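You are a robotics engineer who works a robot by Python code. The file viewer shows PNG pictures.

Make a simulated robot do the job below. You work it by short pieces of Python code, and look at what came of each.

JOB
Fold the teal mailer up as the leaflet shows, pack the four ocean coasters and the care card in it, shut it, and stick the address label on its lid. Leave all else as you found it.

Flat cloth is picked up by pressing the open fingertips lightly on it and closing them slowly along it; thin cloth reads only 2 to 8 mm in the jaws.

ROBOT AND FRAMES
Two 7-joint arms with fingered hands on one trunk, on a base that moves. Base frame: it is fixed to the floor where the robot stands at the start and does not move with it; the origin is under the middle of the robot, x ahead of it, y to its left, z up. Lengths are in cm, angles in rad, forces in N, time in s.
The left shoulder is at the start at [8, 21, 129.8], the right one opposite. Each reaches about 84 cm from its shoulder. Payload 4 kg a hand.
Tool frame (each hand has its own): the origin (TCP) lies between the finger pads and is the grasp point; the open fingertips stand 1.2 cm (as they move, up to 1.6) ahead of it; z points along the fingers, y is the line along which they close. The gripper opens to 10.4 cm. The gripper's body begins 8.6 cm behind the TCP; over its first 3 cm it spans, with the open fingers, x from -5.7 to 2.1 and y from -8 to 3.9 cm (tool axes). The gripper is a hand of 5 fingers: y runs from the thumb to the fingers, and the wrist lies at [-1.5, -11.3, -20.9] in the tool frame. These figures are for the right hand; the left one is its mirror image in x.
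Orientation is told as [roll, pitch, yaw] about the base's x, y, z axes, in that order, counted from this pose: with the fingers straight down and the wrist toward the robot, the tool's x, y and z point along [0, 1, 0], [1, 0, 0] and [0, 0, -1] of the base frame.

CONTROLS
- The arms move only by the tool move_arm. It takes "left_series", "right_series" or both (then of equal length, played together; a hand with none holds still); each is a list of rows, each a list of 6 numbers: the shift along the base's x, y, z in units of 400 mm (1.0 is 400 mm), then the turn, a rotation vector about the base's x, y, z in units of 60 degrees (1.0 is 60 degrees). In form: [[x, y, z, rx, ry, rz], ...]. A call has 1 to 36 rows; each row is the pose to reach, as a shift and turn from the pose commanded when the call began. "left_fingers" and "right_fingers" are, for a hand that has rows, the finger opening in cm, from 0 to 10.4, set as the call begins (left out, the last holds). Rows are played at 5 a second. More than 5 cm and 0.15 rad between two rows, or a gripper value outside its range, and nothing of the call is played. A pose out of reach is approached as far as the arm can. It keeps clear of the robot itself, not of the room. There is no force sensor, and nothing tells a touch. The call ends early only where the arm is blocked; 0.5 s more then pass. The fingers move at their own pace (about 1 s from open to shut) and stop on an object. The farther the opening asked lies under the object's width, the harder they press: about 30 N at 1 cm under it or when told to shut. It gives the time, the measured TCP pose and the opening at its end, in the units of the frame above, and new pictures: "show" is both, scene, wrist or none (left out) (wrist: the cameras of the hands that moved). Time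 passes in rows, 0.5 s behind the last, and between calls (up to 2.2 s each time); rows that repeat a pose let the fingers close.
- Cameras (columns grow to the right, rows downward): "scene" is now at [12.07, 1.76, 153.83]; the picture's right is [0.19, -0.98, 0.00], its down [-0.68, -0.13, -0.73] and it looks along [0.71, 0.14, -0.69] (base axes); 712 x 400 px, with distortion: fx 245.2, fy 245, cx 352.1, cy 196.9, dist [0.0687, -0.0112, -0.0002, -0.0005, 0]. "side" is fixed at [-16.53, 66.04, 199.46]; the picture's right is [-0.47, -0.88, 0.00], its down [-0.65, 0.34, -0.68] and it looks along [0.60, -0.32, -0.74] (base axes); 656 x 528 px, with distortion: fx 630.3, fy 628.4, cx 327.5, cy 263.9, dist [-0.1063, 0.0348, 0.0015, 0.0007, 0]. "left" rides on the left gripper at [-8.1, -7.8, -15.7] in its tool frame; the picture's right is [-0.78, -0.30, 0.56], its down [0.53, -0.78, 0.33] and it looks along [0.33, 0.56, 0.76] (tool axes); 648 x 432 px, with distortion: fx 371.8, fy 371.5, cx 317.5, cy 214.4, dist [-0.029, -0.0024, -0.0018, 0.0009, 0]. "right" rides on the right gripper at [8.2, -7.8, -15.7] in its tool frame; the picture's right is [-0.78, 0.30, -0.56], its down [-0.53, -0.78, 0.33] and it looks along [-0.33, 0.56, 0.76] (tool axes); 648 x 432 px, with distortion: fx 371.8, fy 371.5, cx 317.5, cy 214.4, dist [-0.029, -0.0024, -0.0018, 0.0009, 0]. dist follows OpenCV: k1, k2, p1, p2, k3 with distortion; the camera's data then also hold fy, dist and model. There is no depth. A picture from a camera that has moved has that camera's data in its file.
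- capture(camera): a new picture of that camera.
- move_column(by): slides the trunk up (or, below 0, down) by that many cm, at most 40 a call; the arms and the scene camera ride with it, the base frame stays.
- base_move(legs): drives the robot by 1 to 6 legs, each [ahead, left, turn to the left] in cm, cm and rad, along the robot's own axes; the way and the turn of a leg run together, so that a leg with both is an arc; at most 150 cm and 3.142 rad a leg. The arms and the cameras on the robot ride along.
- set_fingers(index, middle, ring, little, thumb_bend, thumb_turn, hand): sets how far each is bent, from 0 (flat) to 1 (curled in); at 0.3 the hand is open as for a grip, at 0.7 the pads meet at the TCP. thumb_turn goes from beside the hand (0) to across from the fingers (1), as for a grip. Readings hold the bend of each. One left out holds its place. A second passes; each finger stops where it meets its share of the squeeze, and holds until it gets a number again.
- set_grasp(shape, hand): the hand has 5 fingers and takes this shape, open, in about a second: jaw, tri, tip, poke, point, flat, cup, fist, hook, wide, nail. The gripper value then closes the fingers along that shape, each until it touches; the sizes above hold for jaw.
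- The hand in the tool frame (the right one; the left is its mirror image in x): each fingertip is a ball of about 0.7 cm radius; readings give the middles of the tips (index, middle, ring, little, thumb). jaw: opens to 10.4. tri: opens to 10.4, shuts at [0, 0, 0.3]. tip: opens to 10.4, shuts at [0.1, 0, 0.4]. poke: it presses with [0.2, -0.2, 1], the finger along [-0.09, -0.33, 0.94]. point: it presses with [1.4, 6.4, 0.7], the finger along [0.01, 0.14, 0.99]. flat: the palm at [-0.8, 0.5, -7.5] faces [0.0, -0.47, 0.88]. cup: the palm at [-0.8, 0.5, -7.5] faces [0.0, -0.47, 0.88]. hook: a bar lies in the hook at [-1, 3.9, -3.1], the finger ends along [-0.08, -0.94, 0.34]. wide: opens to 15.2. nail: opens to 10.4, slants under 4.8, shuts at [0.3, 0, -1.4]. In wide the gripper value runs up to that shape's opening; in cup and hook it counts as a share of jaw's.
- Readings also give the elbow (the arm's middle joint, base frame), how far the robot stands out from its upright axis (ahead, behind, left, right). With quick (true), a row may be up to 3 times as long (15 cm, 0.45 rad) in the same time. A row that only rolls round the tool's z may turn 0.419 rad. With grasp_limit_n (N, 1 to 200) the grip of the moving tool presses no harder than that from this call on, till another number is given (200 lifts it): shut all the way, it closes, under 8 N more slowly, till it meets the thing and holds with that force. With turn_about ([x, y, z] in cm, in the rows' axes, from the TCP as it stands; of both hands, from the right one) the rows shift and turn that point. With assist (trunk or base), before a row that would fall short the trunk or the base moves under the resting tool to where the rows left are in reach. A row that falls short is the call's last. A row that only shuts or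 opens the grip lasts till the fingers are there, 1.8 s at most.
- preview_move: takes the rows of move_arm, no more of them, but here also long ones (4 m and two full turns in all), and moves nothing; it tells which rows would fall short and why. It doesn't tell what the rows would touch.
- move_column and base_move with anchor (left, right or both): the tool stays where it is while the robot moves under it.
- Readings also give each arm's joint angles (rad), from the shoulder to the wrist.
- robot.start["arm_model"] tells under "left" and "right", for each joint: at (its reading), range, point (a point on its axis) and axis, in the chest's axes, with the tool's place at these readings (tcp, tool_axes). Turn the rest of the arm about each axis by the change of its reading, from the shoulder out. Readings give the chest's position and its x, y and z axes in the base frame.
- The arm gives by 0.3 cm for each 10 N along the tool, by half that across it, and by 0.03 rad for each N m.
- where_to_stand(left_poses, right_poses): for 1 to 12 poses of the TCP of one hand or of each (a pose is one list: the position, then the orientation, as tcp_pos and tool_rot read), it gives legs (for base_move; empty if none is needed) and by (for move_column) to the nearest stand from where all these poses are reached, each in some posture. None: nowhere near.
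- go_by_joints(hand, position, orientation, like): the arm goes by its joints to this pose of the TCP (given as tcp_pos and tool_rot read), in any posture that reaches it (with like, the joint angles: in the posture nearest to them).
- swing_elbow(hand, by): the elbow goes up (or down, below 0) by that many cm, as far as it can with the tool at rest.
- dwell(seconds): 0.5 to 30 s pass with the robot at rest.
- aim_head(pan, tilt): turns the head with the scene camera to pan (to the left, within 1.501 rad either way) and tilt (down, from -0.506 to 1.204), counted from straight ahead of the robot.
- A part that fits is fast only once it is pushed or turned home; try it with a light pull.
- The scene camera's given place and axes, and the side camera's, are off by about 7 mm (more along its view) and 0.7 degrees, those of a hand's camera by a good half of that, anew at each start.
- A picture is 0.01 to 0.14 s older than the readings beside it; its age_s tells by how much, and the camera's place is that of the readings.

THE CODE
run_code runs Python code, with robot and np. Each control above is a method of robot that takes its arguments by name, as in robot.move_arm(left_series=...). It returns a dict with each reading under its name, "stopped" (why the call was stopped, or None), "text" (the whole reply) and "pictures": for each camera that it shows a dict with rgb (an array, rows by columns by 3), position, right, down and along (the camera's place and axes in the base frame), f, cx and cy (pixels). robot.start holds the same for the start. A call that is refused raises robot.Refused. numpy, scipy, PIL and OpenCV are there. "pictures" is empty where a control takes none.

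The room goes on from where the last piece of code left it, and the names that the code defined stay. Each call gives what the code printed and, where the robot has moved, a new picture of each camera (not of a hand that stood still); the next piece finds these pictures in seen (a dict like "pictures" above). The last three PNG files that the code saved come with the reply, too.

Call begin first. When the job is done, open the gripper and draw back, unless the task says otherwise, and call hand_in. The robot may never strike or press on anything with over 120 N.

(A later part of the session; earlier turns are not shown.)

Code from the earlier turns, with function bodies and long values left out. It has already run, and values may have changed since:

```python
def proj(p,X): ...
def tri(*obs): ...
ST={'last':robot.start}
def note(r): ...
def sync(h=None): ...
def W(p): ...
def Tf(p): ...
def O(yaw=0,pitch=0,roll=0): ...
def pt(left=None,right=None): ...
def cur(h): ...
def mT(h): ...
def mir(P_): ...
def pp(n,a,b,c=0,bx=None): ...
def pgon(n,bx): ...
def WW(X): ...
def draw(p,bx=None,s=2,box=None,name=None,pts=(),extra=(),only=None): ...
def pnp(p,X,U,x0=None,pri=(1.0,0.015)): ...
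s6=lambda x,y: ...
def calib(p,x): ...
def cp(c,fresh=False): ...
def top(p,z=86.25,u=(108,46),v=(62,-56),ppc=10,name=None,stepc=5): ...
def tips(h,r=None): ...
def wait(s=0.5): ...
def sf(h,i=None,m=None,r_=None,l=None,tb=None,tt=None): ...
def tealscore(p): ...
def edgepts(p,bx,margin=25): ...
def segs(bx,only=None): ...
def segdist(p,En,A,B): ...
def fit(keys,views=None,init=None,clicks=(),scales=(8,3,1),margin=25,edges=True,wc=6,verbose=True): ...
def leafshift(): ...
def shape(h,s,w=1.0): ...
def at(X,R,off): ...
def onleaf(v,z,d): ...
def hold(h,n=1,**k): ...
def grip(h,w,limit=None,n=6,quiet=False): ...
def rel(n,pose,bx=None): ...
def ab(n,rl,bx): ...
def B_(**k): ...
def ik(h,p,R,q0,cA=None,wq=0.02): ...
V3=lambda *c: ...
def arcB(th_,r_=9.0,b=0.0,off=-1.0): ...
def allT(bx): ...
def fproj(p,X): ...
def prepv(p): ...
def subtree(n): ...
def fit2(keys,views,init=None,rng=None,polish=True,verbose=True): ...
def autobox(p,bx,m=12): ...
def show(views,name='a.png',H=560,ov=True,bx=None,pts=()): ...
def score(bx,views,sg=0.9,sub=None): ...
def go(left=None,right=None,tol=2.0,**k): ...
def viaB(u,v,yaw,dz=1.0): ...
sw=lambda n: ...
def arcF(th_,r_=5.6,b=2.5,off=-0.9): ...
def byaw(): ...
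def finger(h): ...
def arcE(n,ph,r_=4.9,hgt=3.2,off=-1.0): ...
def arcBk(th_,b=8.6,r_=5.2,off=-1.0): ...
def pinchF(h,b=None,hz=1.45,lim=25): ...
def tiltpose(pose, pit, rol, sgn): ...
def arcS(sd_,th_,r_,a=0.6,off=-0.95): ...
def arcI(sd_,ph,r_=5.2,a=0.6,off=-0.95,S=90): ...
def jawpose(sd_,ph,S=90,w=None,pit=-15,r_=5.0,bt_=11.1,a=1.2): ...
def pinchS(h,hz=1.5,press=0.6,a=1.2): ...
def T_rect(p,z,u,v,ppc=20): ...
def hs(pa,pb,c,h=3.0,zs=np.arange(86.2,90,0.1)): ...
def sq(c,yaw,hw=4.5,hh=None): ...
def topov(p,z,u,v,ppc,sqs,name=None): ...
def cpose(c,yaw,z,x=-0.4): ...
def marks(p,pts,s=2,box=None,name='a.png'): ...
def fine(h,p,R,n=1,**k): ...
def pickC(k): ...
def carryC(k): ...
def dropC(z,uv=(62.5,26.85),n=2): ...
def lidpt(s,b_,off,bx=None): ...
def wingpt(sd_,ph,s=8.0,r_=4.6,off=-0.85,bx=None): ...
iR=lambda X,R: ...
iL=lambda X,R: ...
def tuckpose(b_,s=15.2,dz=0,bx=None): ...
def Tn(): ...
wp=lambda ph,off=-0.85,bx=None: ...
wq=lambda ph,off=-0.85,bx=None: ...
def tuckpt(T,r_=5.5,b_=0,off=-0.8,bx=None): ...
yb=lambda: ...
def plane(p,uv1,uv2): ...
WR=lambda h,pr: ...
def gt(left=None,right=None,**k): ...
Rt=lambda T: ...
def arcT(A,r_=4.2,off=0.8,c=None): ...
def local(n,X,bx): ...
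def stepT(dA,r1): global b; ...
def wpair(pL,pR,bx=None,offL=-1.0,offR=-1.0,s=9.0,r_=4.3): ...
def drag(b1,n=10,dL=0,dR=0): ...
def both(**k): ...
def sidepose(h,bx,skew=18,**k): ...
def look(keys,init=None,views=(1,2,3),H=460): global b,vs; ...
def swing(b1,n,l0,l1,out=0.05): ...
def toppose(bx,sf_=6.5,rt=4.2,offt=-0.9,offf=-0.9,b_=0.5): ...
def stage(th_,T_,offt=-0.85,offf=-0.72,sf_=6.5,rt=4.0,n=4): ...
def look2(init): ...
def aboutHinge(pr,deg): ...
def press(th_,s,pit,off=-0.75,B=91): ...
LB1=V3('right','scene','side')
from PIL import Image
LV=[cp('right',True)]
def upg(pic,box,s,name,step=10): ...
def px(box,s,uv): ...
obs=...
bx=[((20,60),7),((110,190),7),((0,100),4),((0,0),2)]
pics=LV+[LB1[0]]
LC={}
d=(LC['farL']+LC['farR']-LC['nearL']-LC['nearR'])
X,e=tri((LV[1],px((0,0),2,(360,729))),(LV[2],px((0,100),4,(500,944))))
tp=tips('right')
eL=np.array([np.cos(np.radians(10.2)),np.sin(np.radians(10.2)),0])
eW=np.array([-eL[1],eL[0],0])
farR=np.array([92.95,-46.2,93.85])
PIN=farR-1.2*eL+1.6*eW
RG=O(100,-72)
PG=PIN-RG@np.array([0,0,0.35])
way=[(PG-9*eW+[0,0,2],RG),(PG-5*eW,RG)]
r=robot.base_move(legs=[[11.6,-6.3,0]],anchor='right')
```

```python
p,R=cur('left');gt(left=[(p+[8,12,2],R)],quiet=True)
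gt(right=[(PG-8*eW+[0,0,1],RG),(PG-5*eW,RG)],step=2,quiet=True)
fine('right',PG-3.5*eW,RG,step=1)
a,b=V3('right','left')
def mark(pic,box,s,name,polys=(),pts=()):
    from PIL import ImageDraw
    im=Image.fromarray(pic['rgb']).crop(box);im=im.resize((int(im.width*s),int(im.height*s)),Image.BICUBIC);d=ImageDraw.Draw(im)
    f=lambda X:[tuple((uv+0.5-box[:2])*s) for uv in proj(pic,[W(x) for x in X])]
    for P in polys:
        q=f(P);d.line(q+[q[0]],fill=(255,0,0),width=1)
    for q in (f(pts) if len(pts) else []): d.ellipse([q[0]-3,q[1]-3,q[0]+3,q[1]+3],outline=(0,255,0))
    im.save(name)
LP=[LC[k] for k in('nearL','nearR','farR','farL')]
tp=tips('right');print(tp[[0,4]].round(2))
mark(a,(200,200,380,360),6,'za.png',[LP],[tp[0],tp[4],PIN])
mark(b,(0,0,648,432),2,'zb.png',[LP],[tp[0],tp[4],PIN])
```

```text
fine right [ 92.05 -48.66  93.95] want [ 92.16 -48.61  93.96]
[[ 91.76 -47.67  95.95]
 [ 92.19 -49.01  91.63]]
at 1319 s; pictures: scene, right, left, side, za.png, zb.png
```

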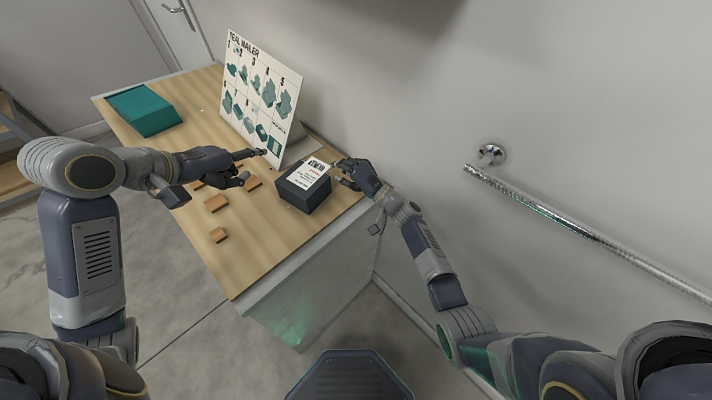

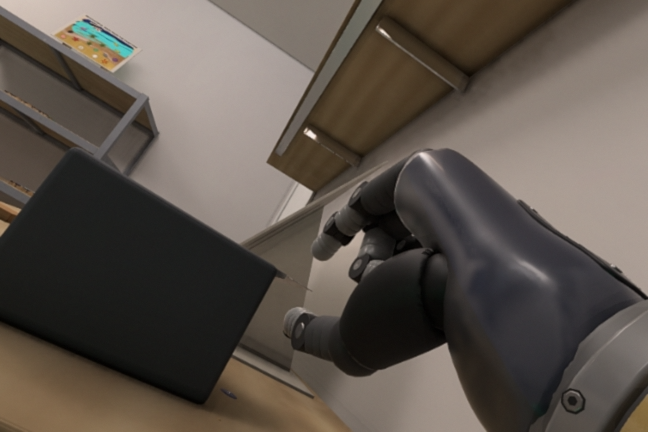

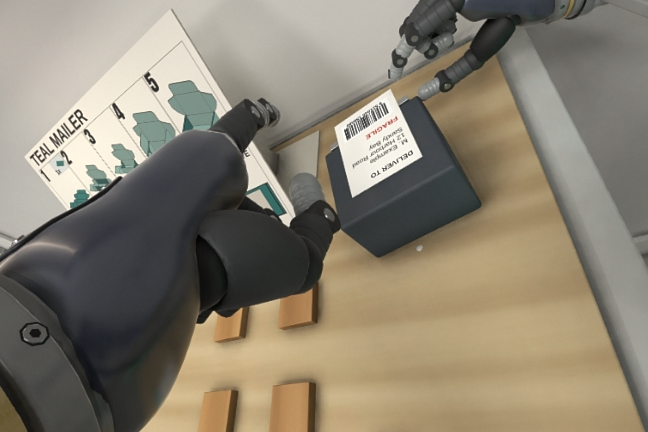

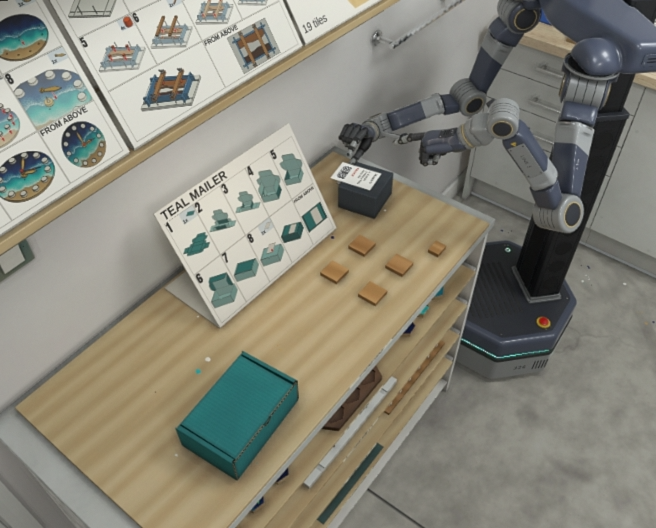

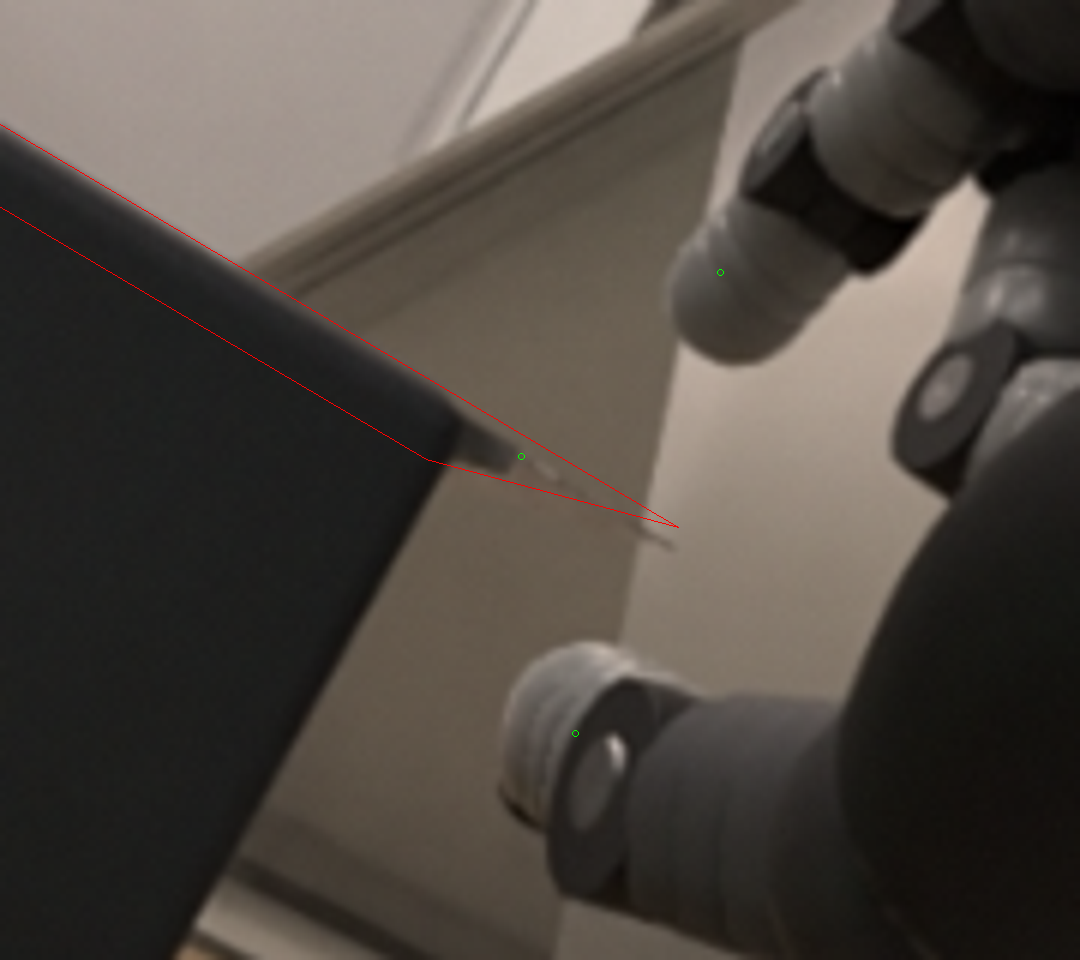

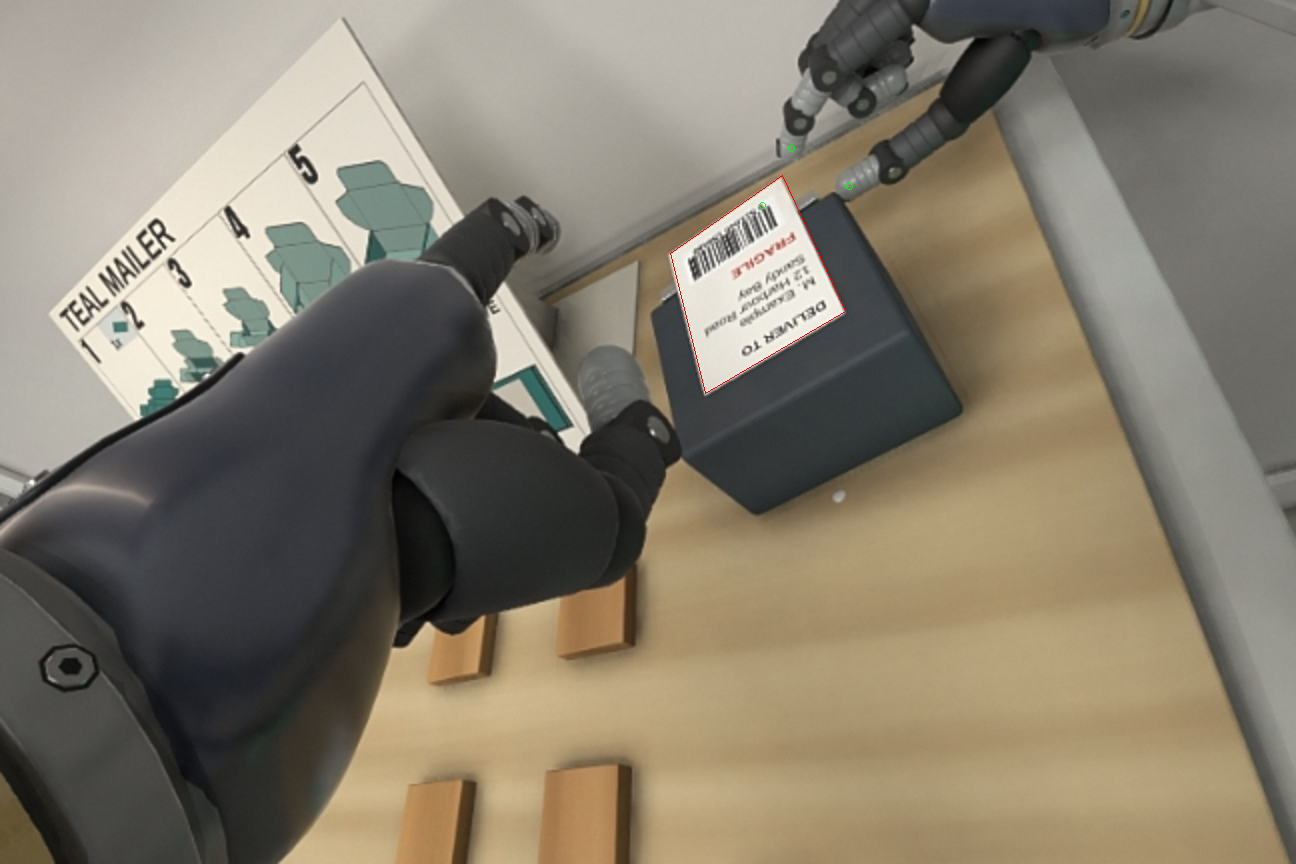

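```python
PG2=PG+[0,0,-0.1]
fine('right',PG2,RG,step=0.8)
a,b=V3('right','left');tp=tips('right');print(tp[[0,4]].round(2))
mark(a,(220,200,400,360),6,'za.png',[],[tp[0],tp[4],PIN])
mark(b,(320,20,500,160),7,'zb.png',[LP],[tp[0],tp[4],PIN])
```

```text
fine right [ 91.72 -45.26  93.84] want [ 91.54 -45.17  93.86]
[[ 91.43 -44.28  95.84]
 [ 91.86 -45.61  91.52]]
at 1321 s; pictures: scene, right, side, za.png, zb.png
```

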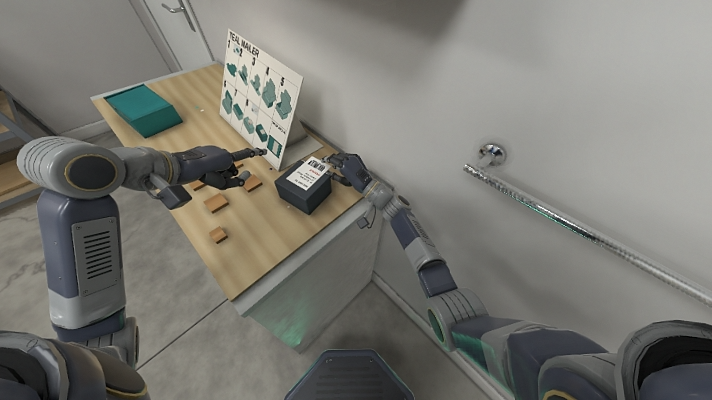

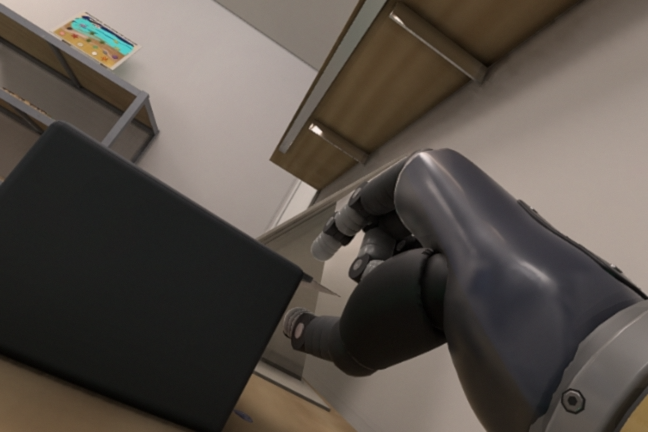

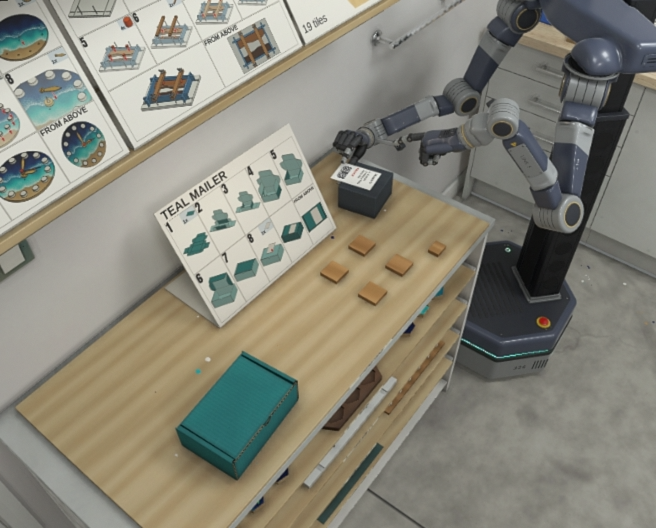

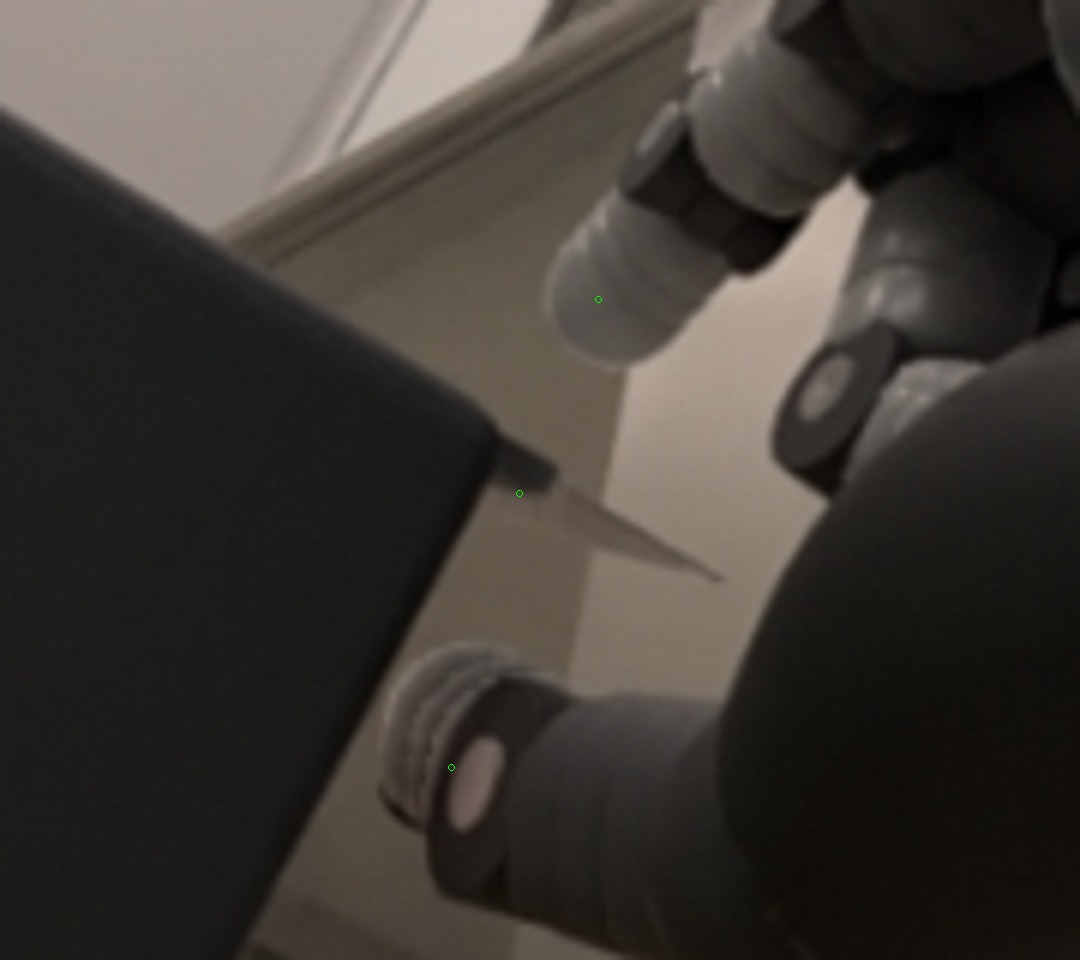

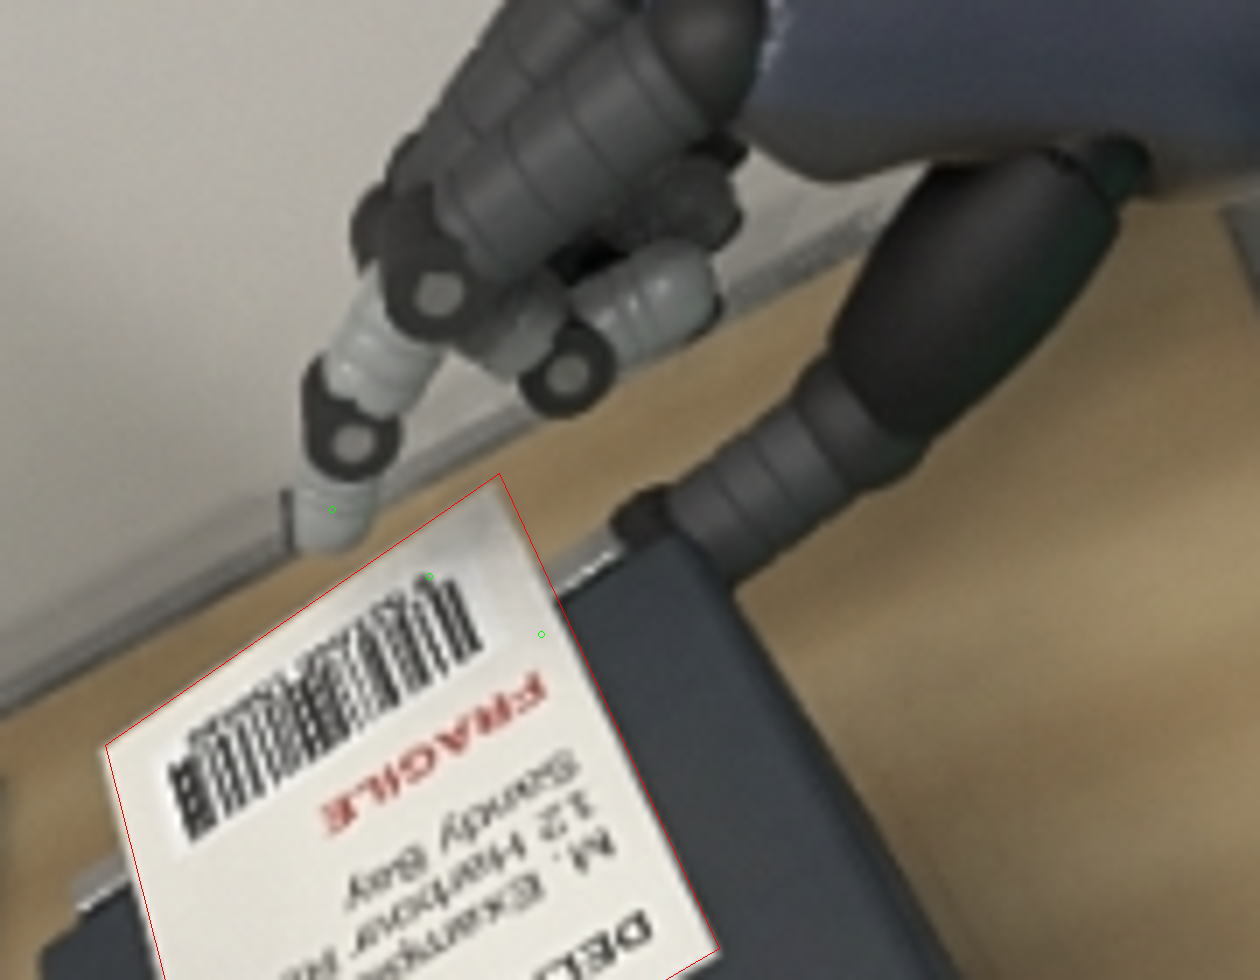

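```python
p,R=cur('right');gt(right=[(p-0.3*eL+0.15*eW,R)],quiet=True)
print(mT('right')[0].round(2))
grip('right',0.8,limit=7,n=5);print(tips('right')[[0,4]].round(2))
a=cp('right',True);mark(a,(220,200,400,360),5,'z0.png')
grip('right',0.0,limit=7,n=10)
a,b=V3('right','left');tp=tips('right');print(tp[[0,4]].round(2),ST['last']['right_fingertips'])
mark(a,(220,200,400,360),5,'za.png',[],[tp[0],tp[4],PIN])
mark(b,(300,20,500,220),5,'zb.png',[LP],[tp[0],tp[4],PIN])
```

```text
[ 91.45 -45.27  93.93]
  right tcpT [ 91.46 -45.27  93.95] err [ 0.16 -0.13 -0.1 ] rerr° [-0.1  0.  -0.3] w 0.89 q [-0.07  0.52 -0.22  0.82  2.35 -0.9  -2.21] elbT [ 82. -94.  95.]
[[ 91.3  -44.53  94.86]
 [ 91.47 -45.45  92.68]]
  right tcpT [ 91.46 -45.27  93.96] err [ 0.16 -0.13 -0.09] rerr° [-0.1  0.  -0.1] w 0.0 q [-0.07  0.52 -0.22  0.82  2.35 -0.9  -2.21] elbT [ 82. -94.  95.]
[[ 91.29 -44.8   94.38]
 [ 91.43 -45.11  93.39]] [[0.09, 0.55, 0.34], [-0.94, -0.23, -5.87], [-2.47, -0.35, -6.55], [-3.72, -0.56, -7.06], [0.0, -0.49, 0.34]]
at 1326 s; pictures: scene, right, side, z0.png, za.png, zb.png
```

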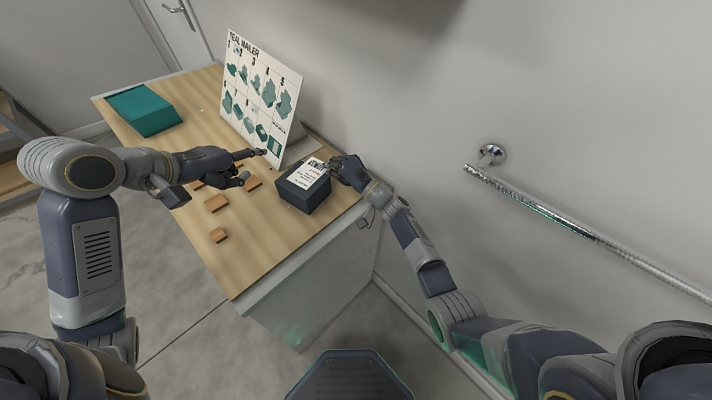

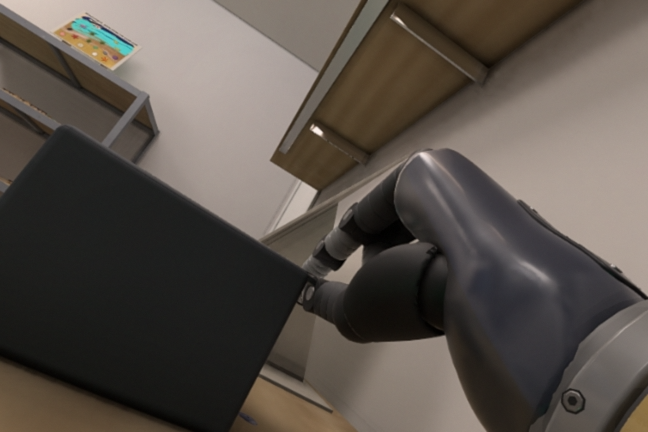

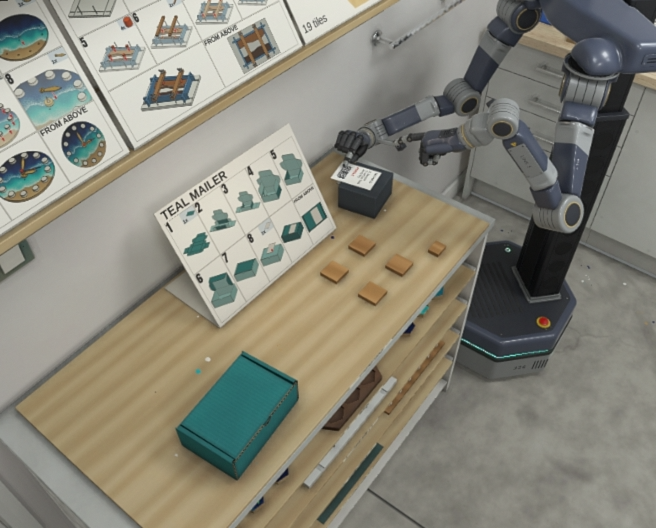

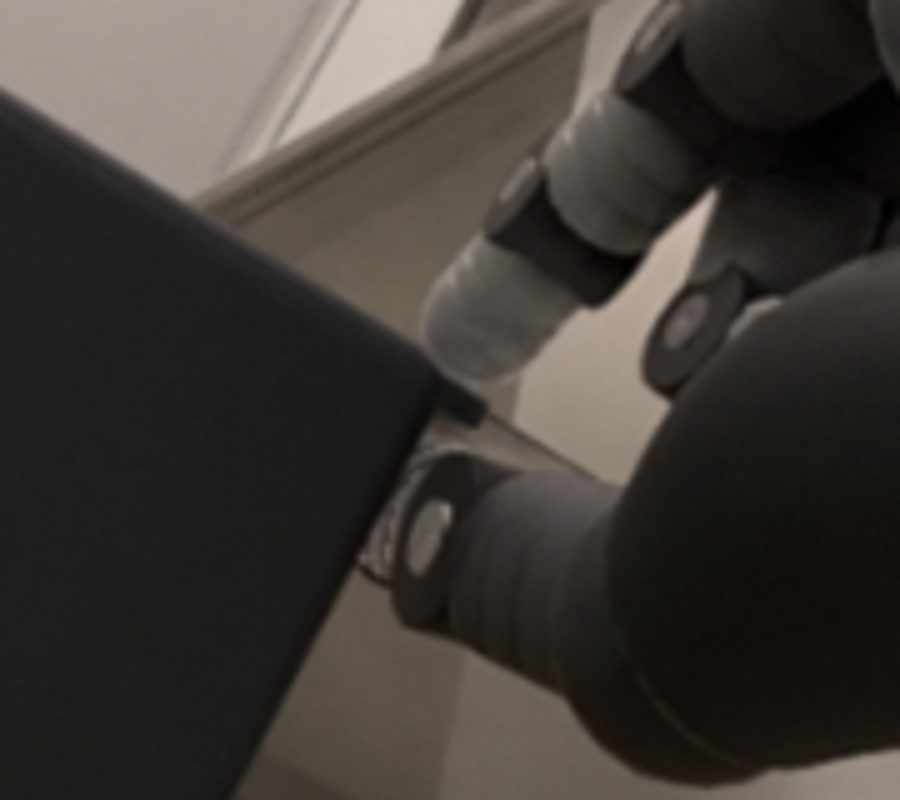

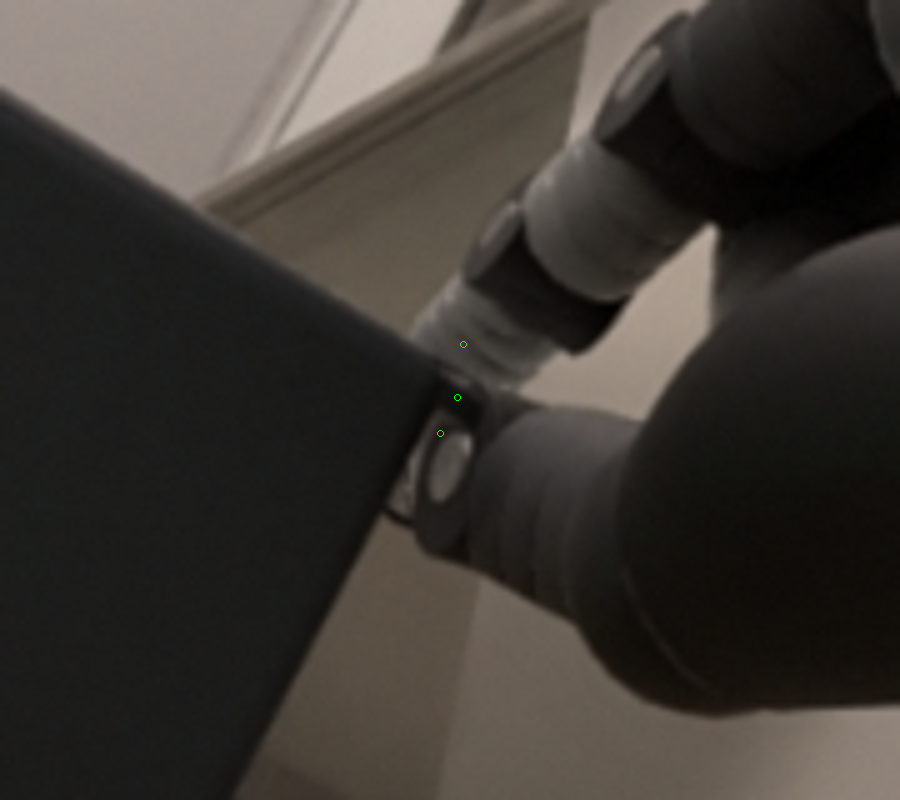

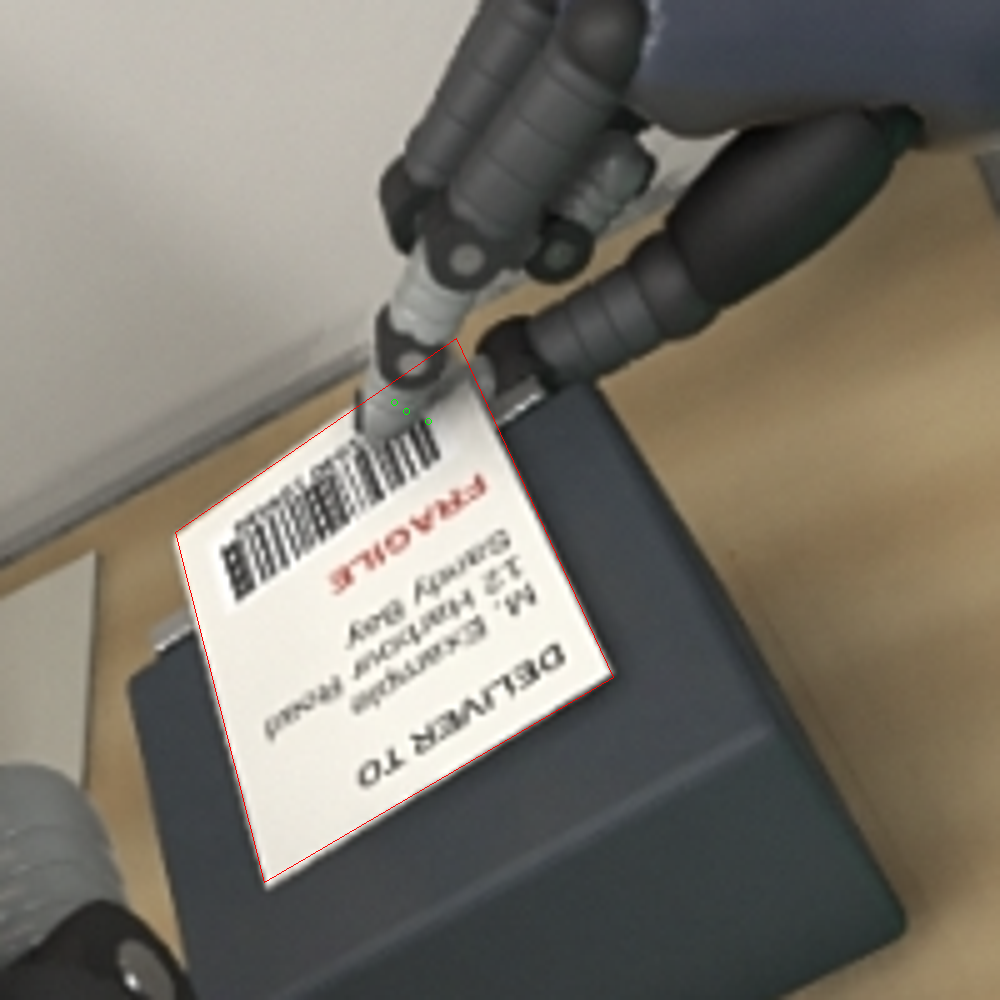

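```python
p,R=cur('right');gt(right=[(p+[0,0,1.0],R)],step=0.2)
a,b=V3('right','left');tp=tips('right');print(tp[[0,4]].round(2),ST['last']['right_fingertips'])
mark(a,(0,60,420,360),3,'za.png',[],[tp[0],tp[4]])
mark(b,(300,20,500,220),5,'zb.png',[LP],[tp[0],tp[4]])
```

```text
right tcpT [ 91.41 -45.24  94.97] err [ 0.11 -0.09 -0.08] rerr° [-0.2 -0.1 -0.2] w 0.0 q [-0.07  0.52 -0.23  0.86  2.33 -0.87 -2.17] elbT [ 82. -94.  95.]
[[ 91.24 -44.77  95.39]
 [ 91.38 -45.07  94.4 ]] [[0.09, 0.55, 0.34], [-0.94, -0.23, -5.87], [-2.6, -0.4, -6.57], [-3.72, -0.56, -7.06], [0.0, -0.49, 0.34]]
at 1327 s; pictures: scene, right, side, za.png, zb.png
```

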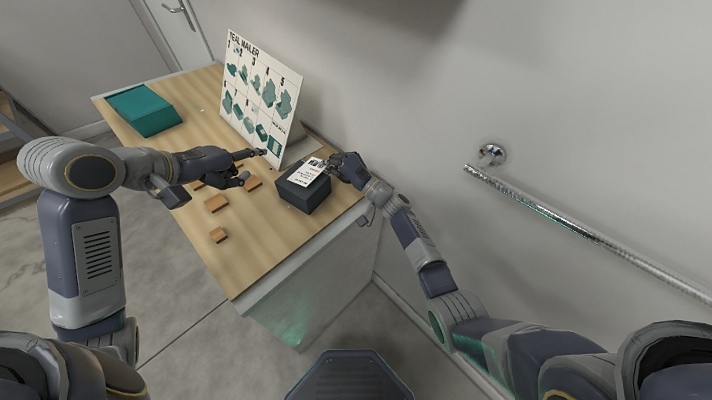

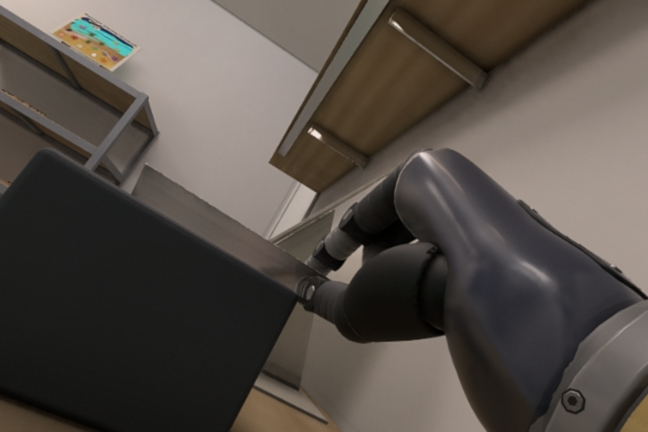

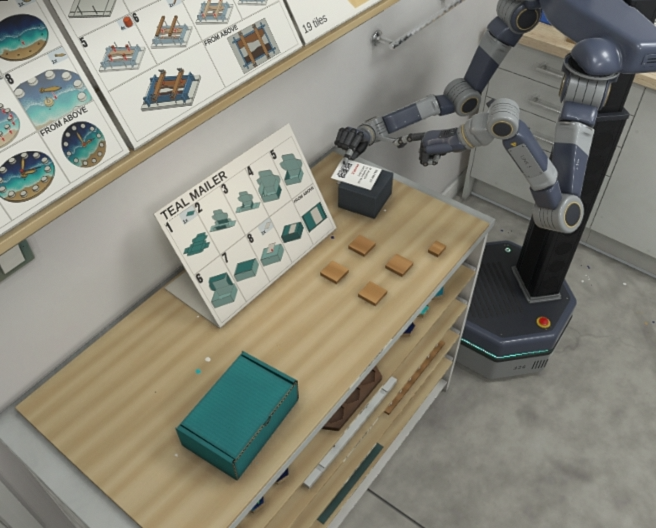

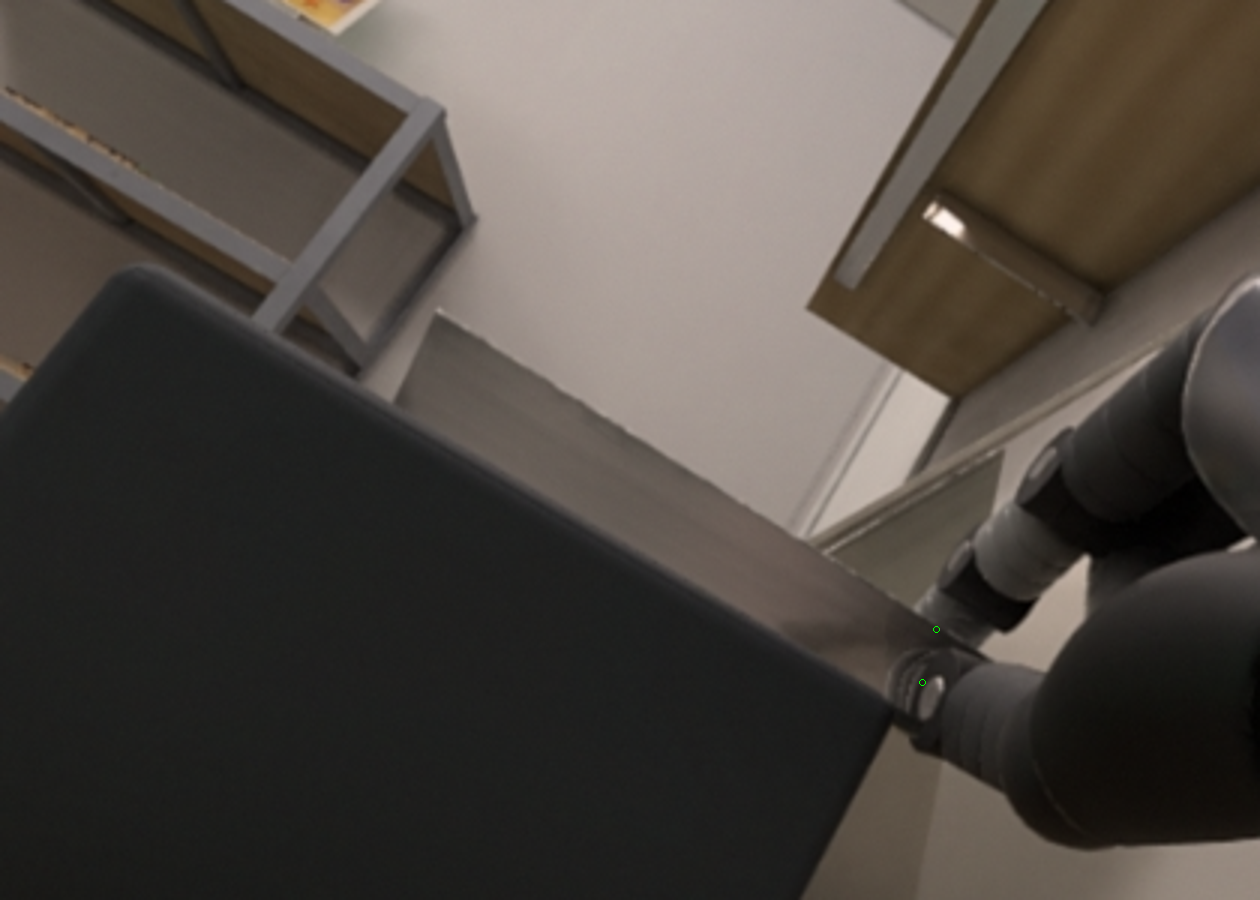

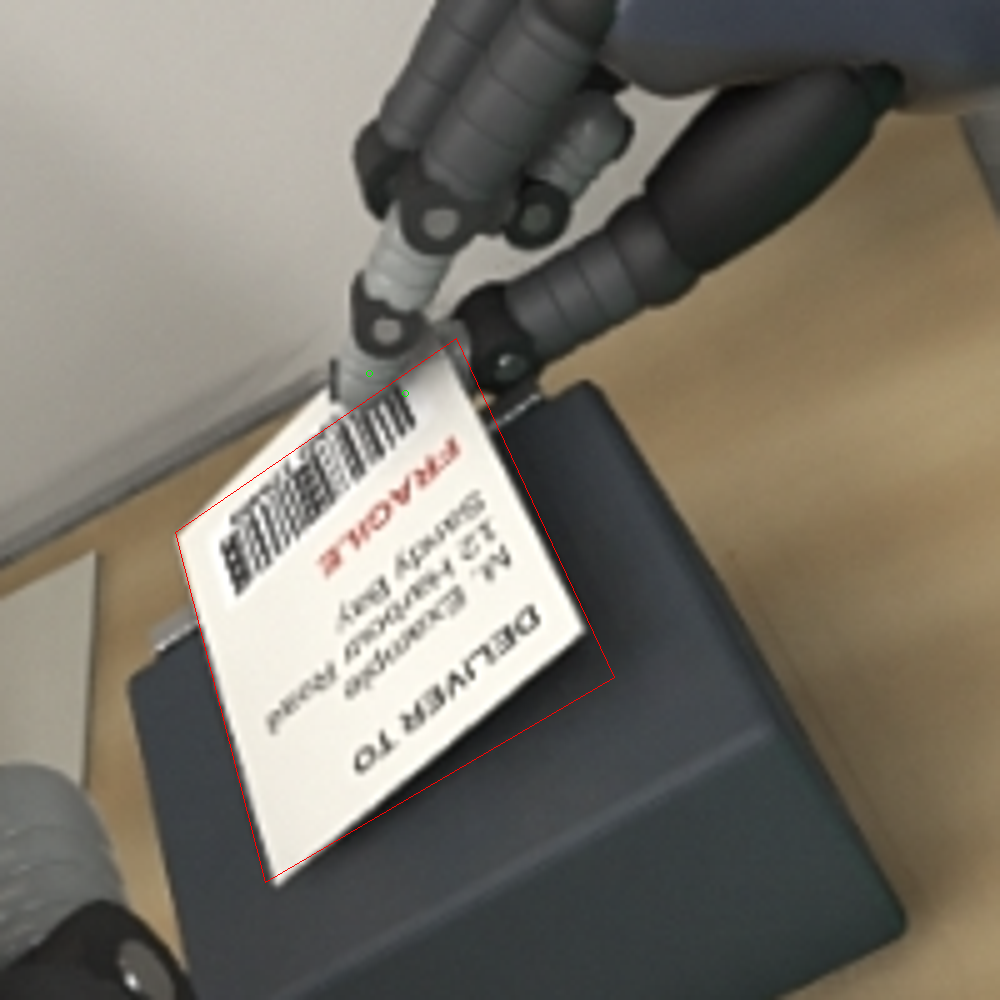

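```python
p,R=cur('right');gt(right=[(p+[0,0,3.0],R)],step=0.4)
a0,b0=V3('right','left')
wait(6)
a,b=V3('right','left');tp=tips('right');print(tp[[0,4]].round(2),ST['last']['right_fingertips'])
mark(a,(0,60,420,360),3,'za.png',[],[tp[0],tp[4]])
mark(b0,(260,0,480,220),4,'zb0.png',[LP],[tp[0],tp[4]])
mark(b,(260,0,480,220),4,'zb.png',[LP],[tp[0],tp[4]])
```

```text
right tcpT [ 91.38 -45.05  98.02] err [ 0.08  0.1  -0.03] rerr° [-0.1 -0.  -0.1] w 0.0 q [-0.02  0.51 -0.29  0.97  2.31 -0.8  -2.08] elbT [ 82. -94.  95.]
[[ 91.07 -44.49  98.48]
 [ 91.19 -44.96  97.46]] [[0.23, 0.65, 0.45], [-0.94, -0.23, -5.87], [-2.6, -0.4, -6.57], [-3.72, -0.56, -7.06], [0.19, -0.47, 0.31]]
at 1335 s; pictures: scene, right, side, za.png, zb0.png, zb.png
```

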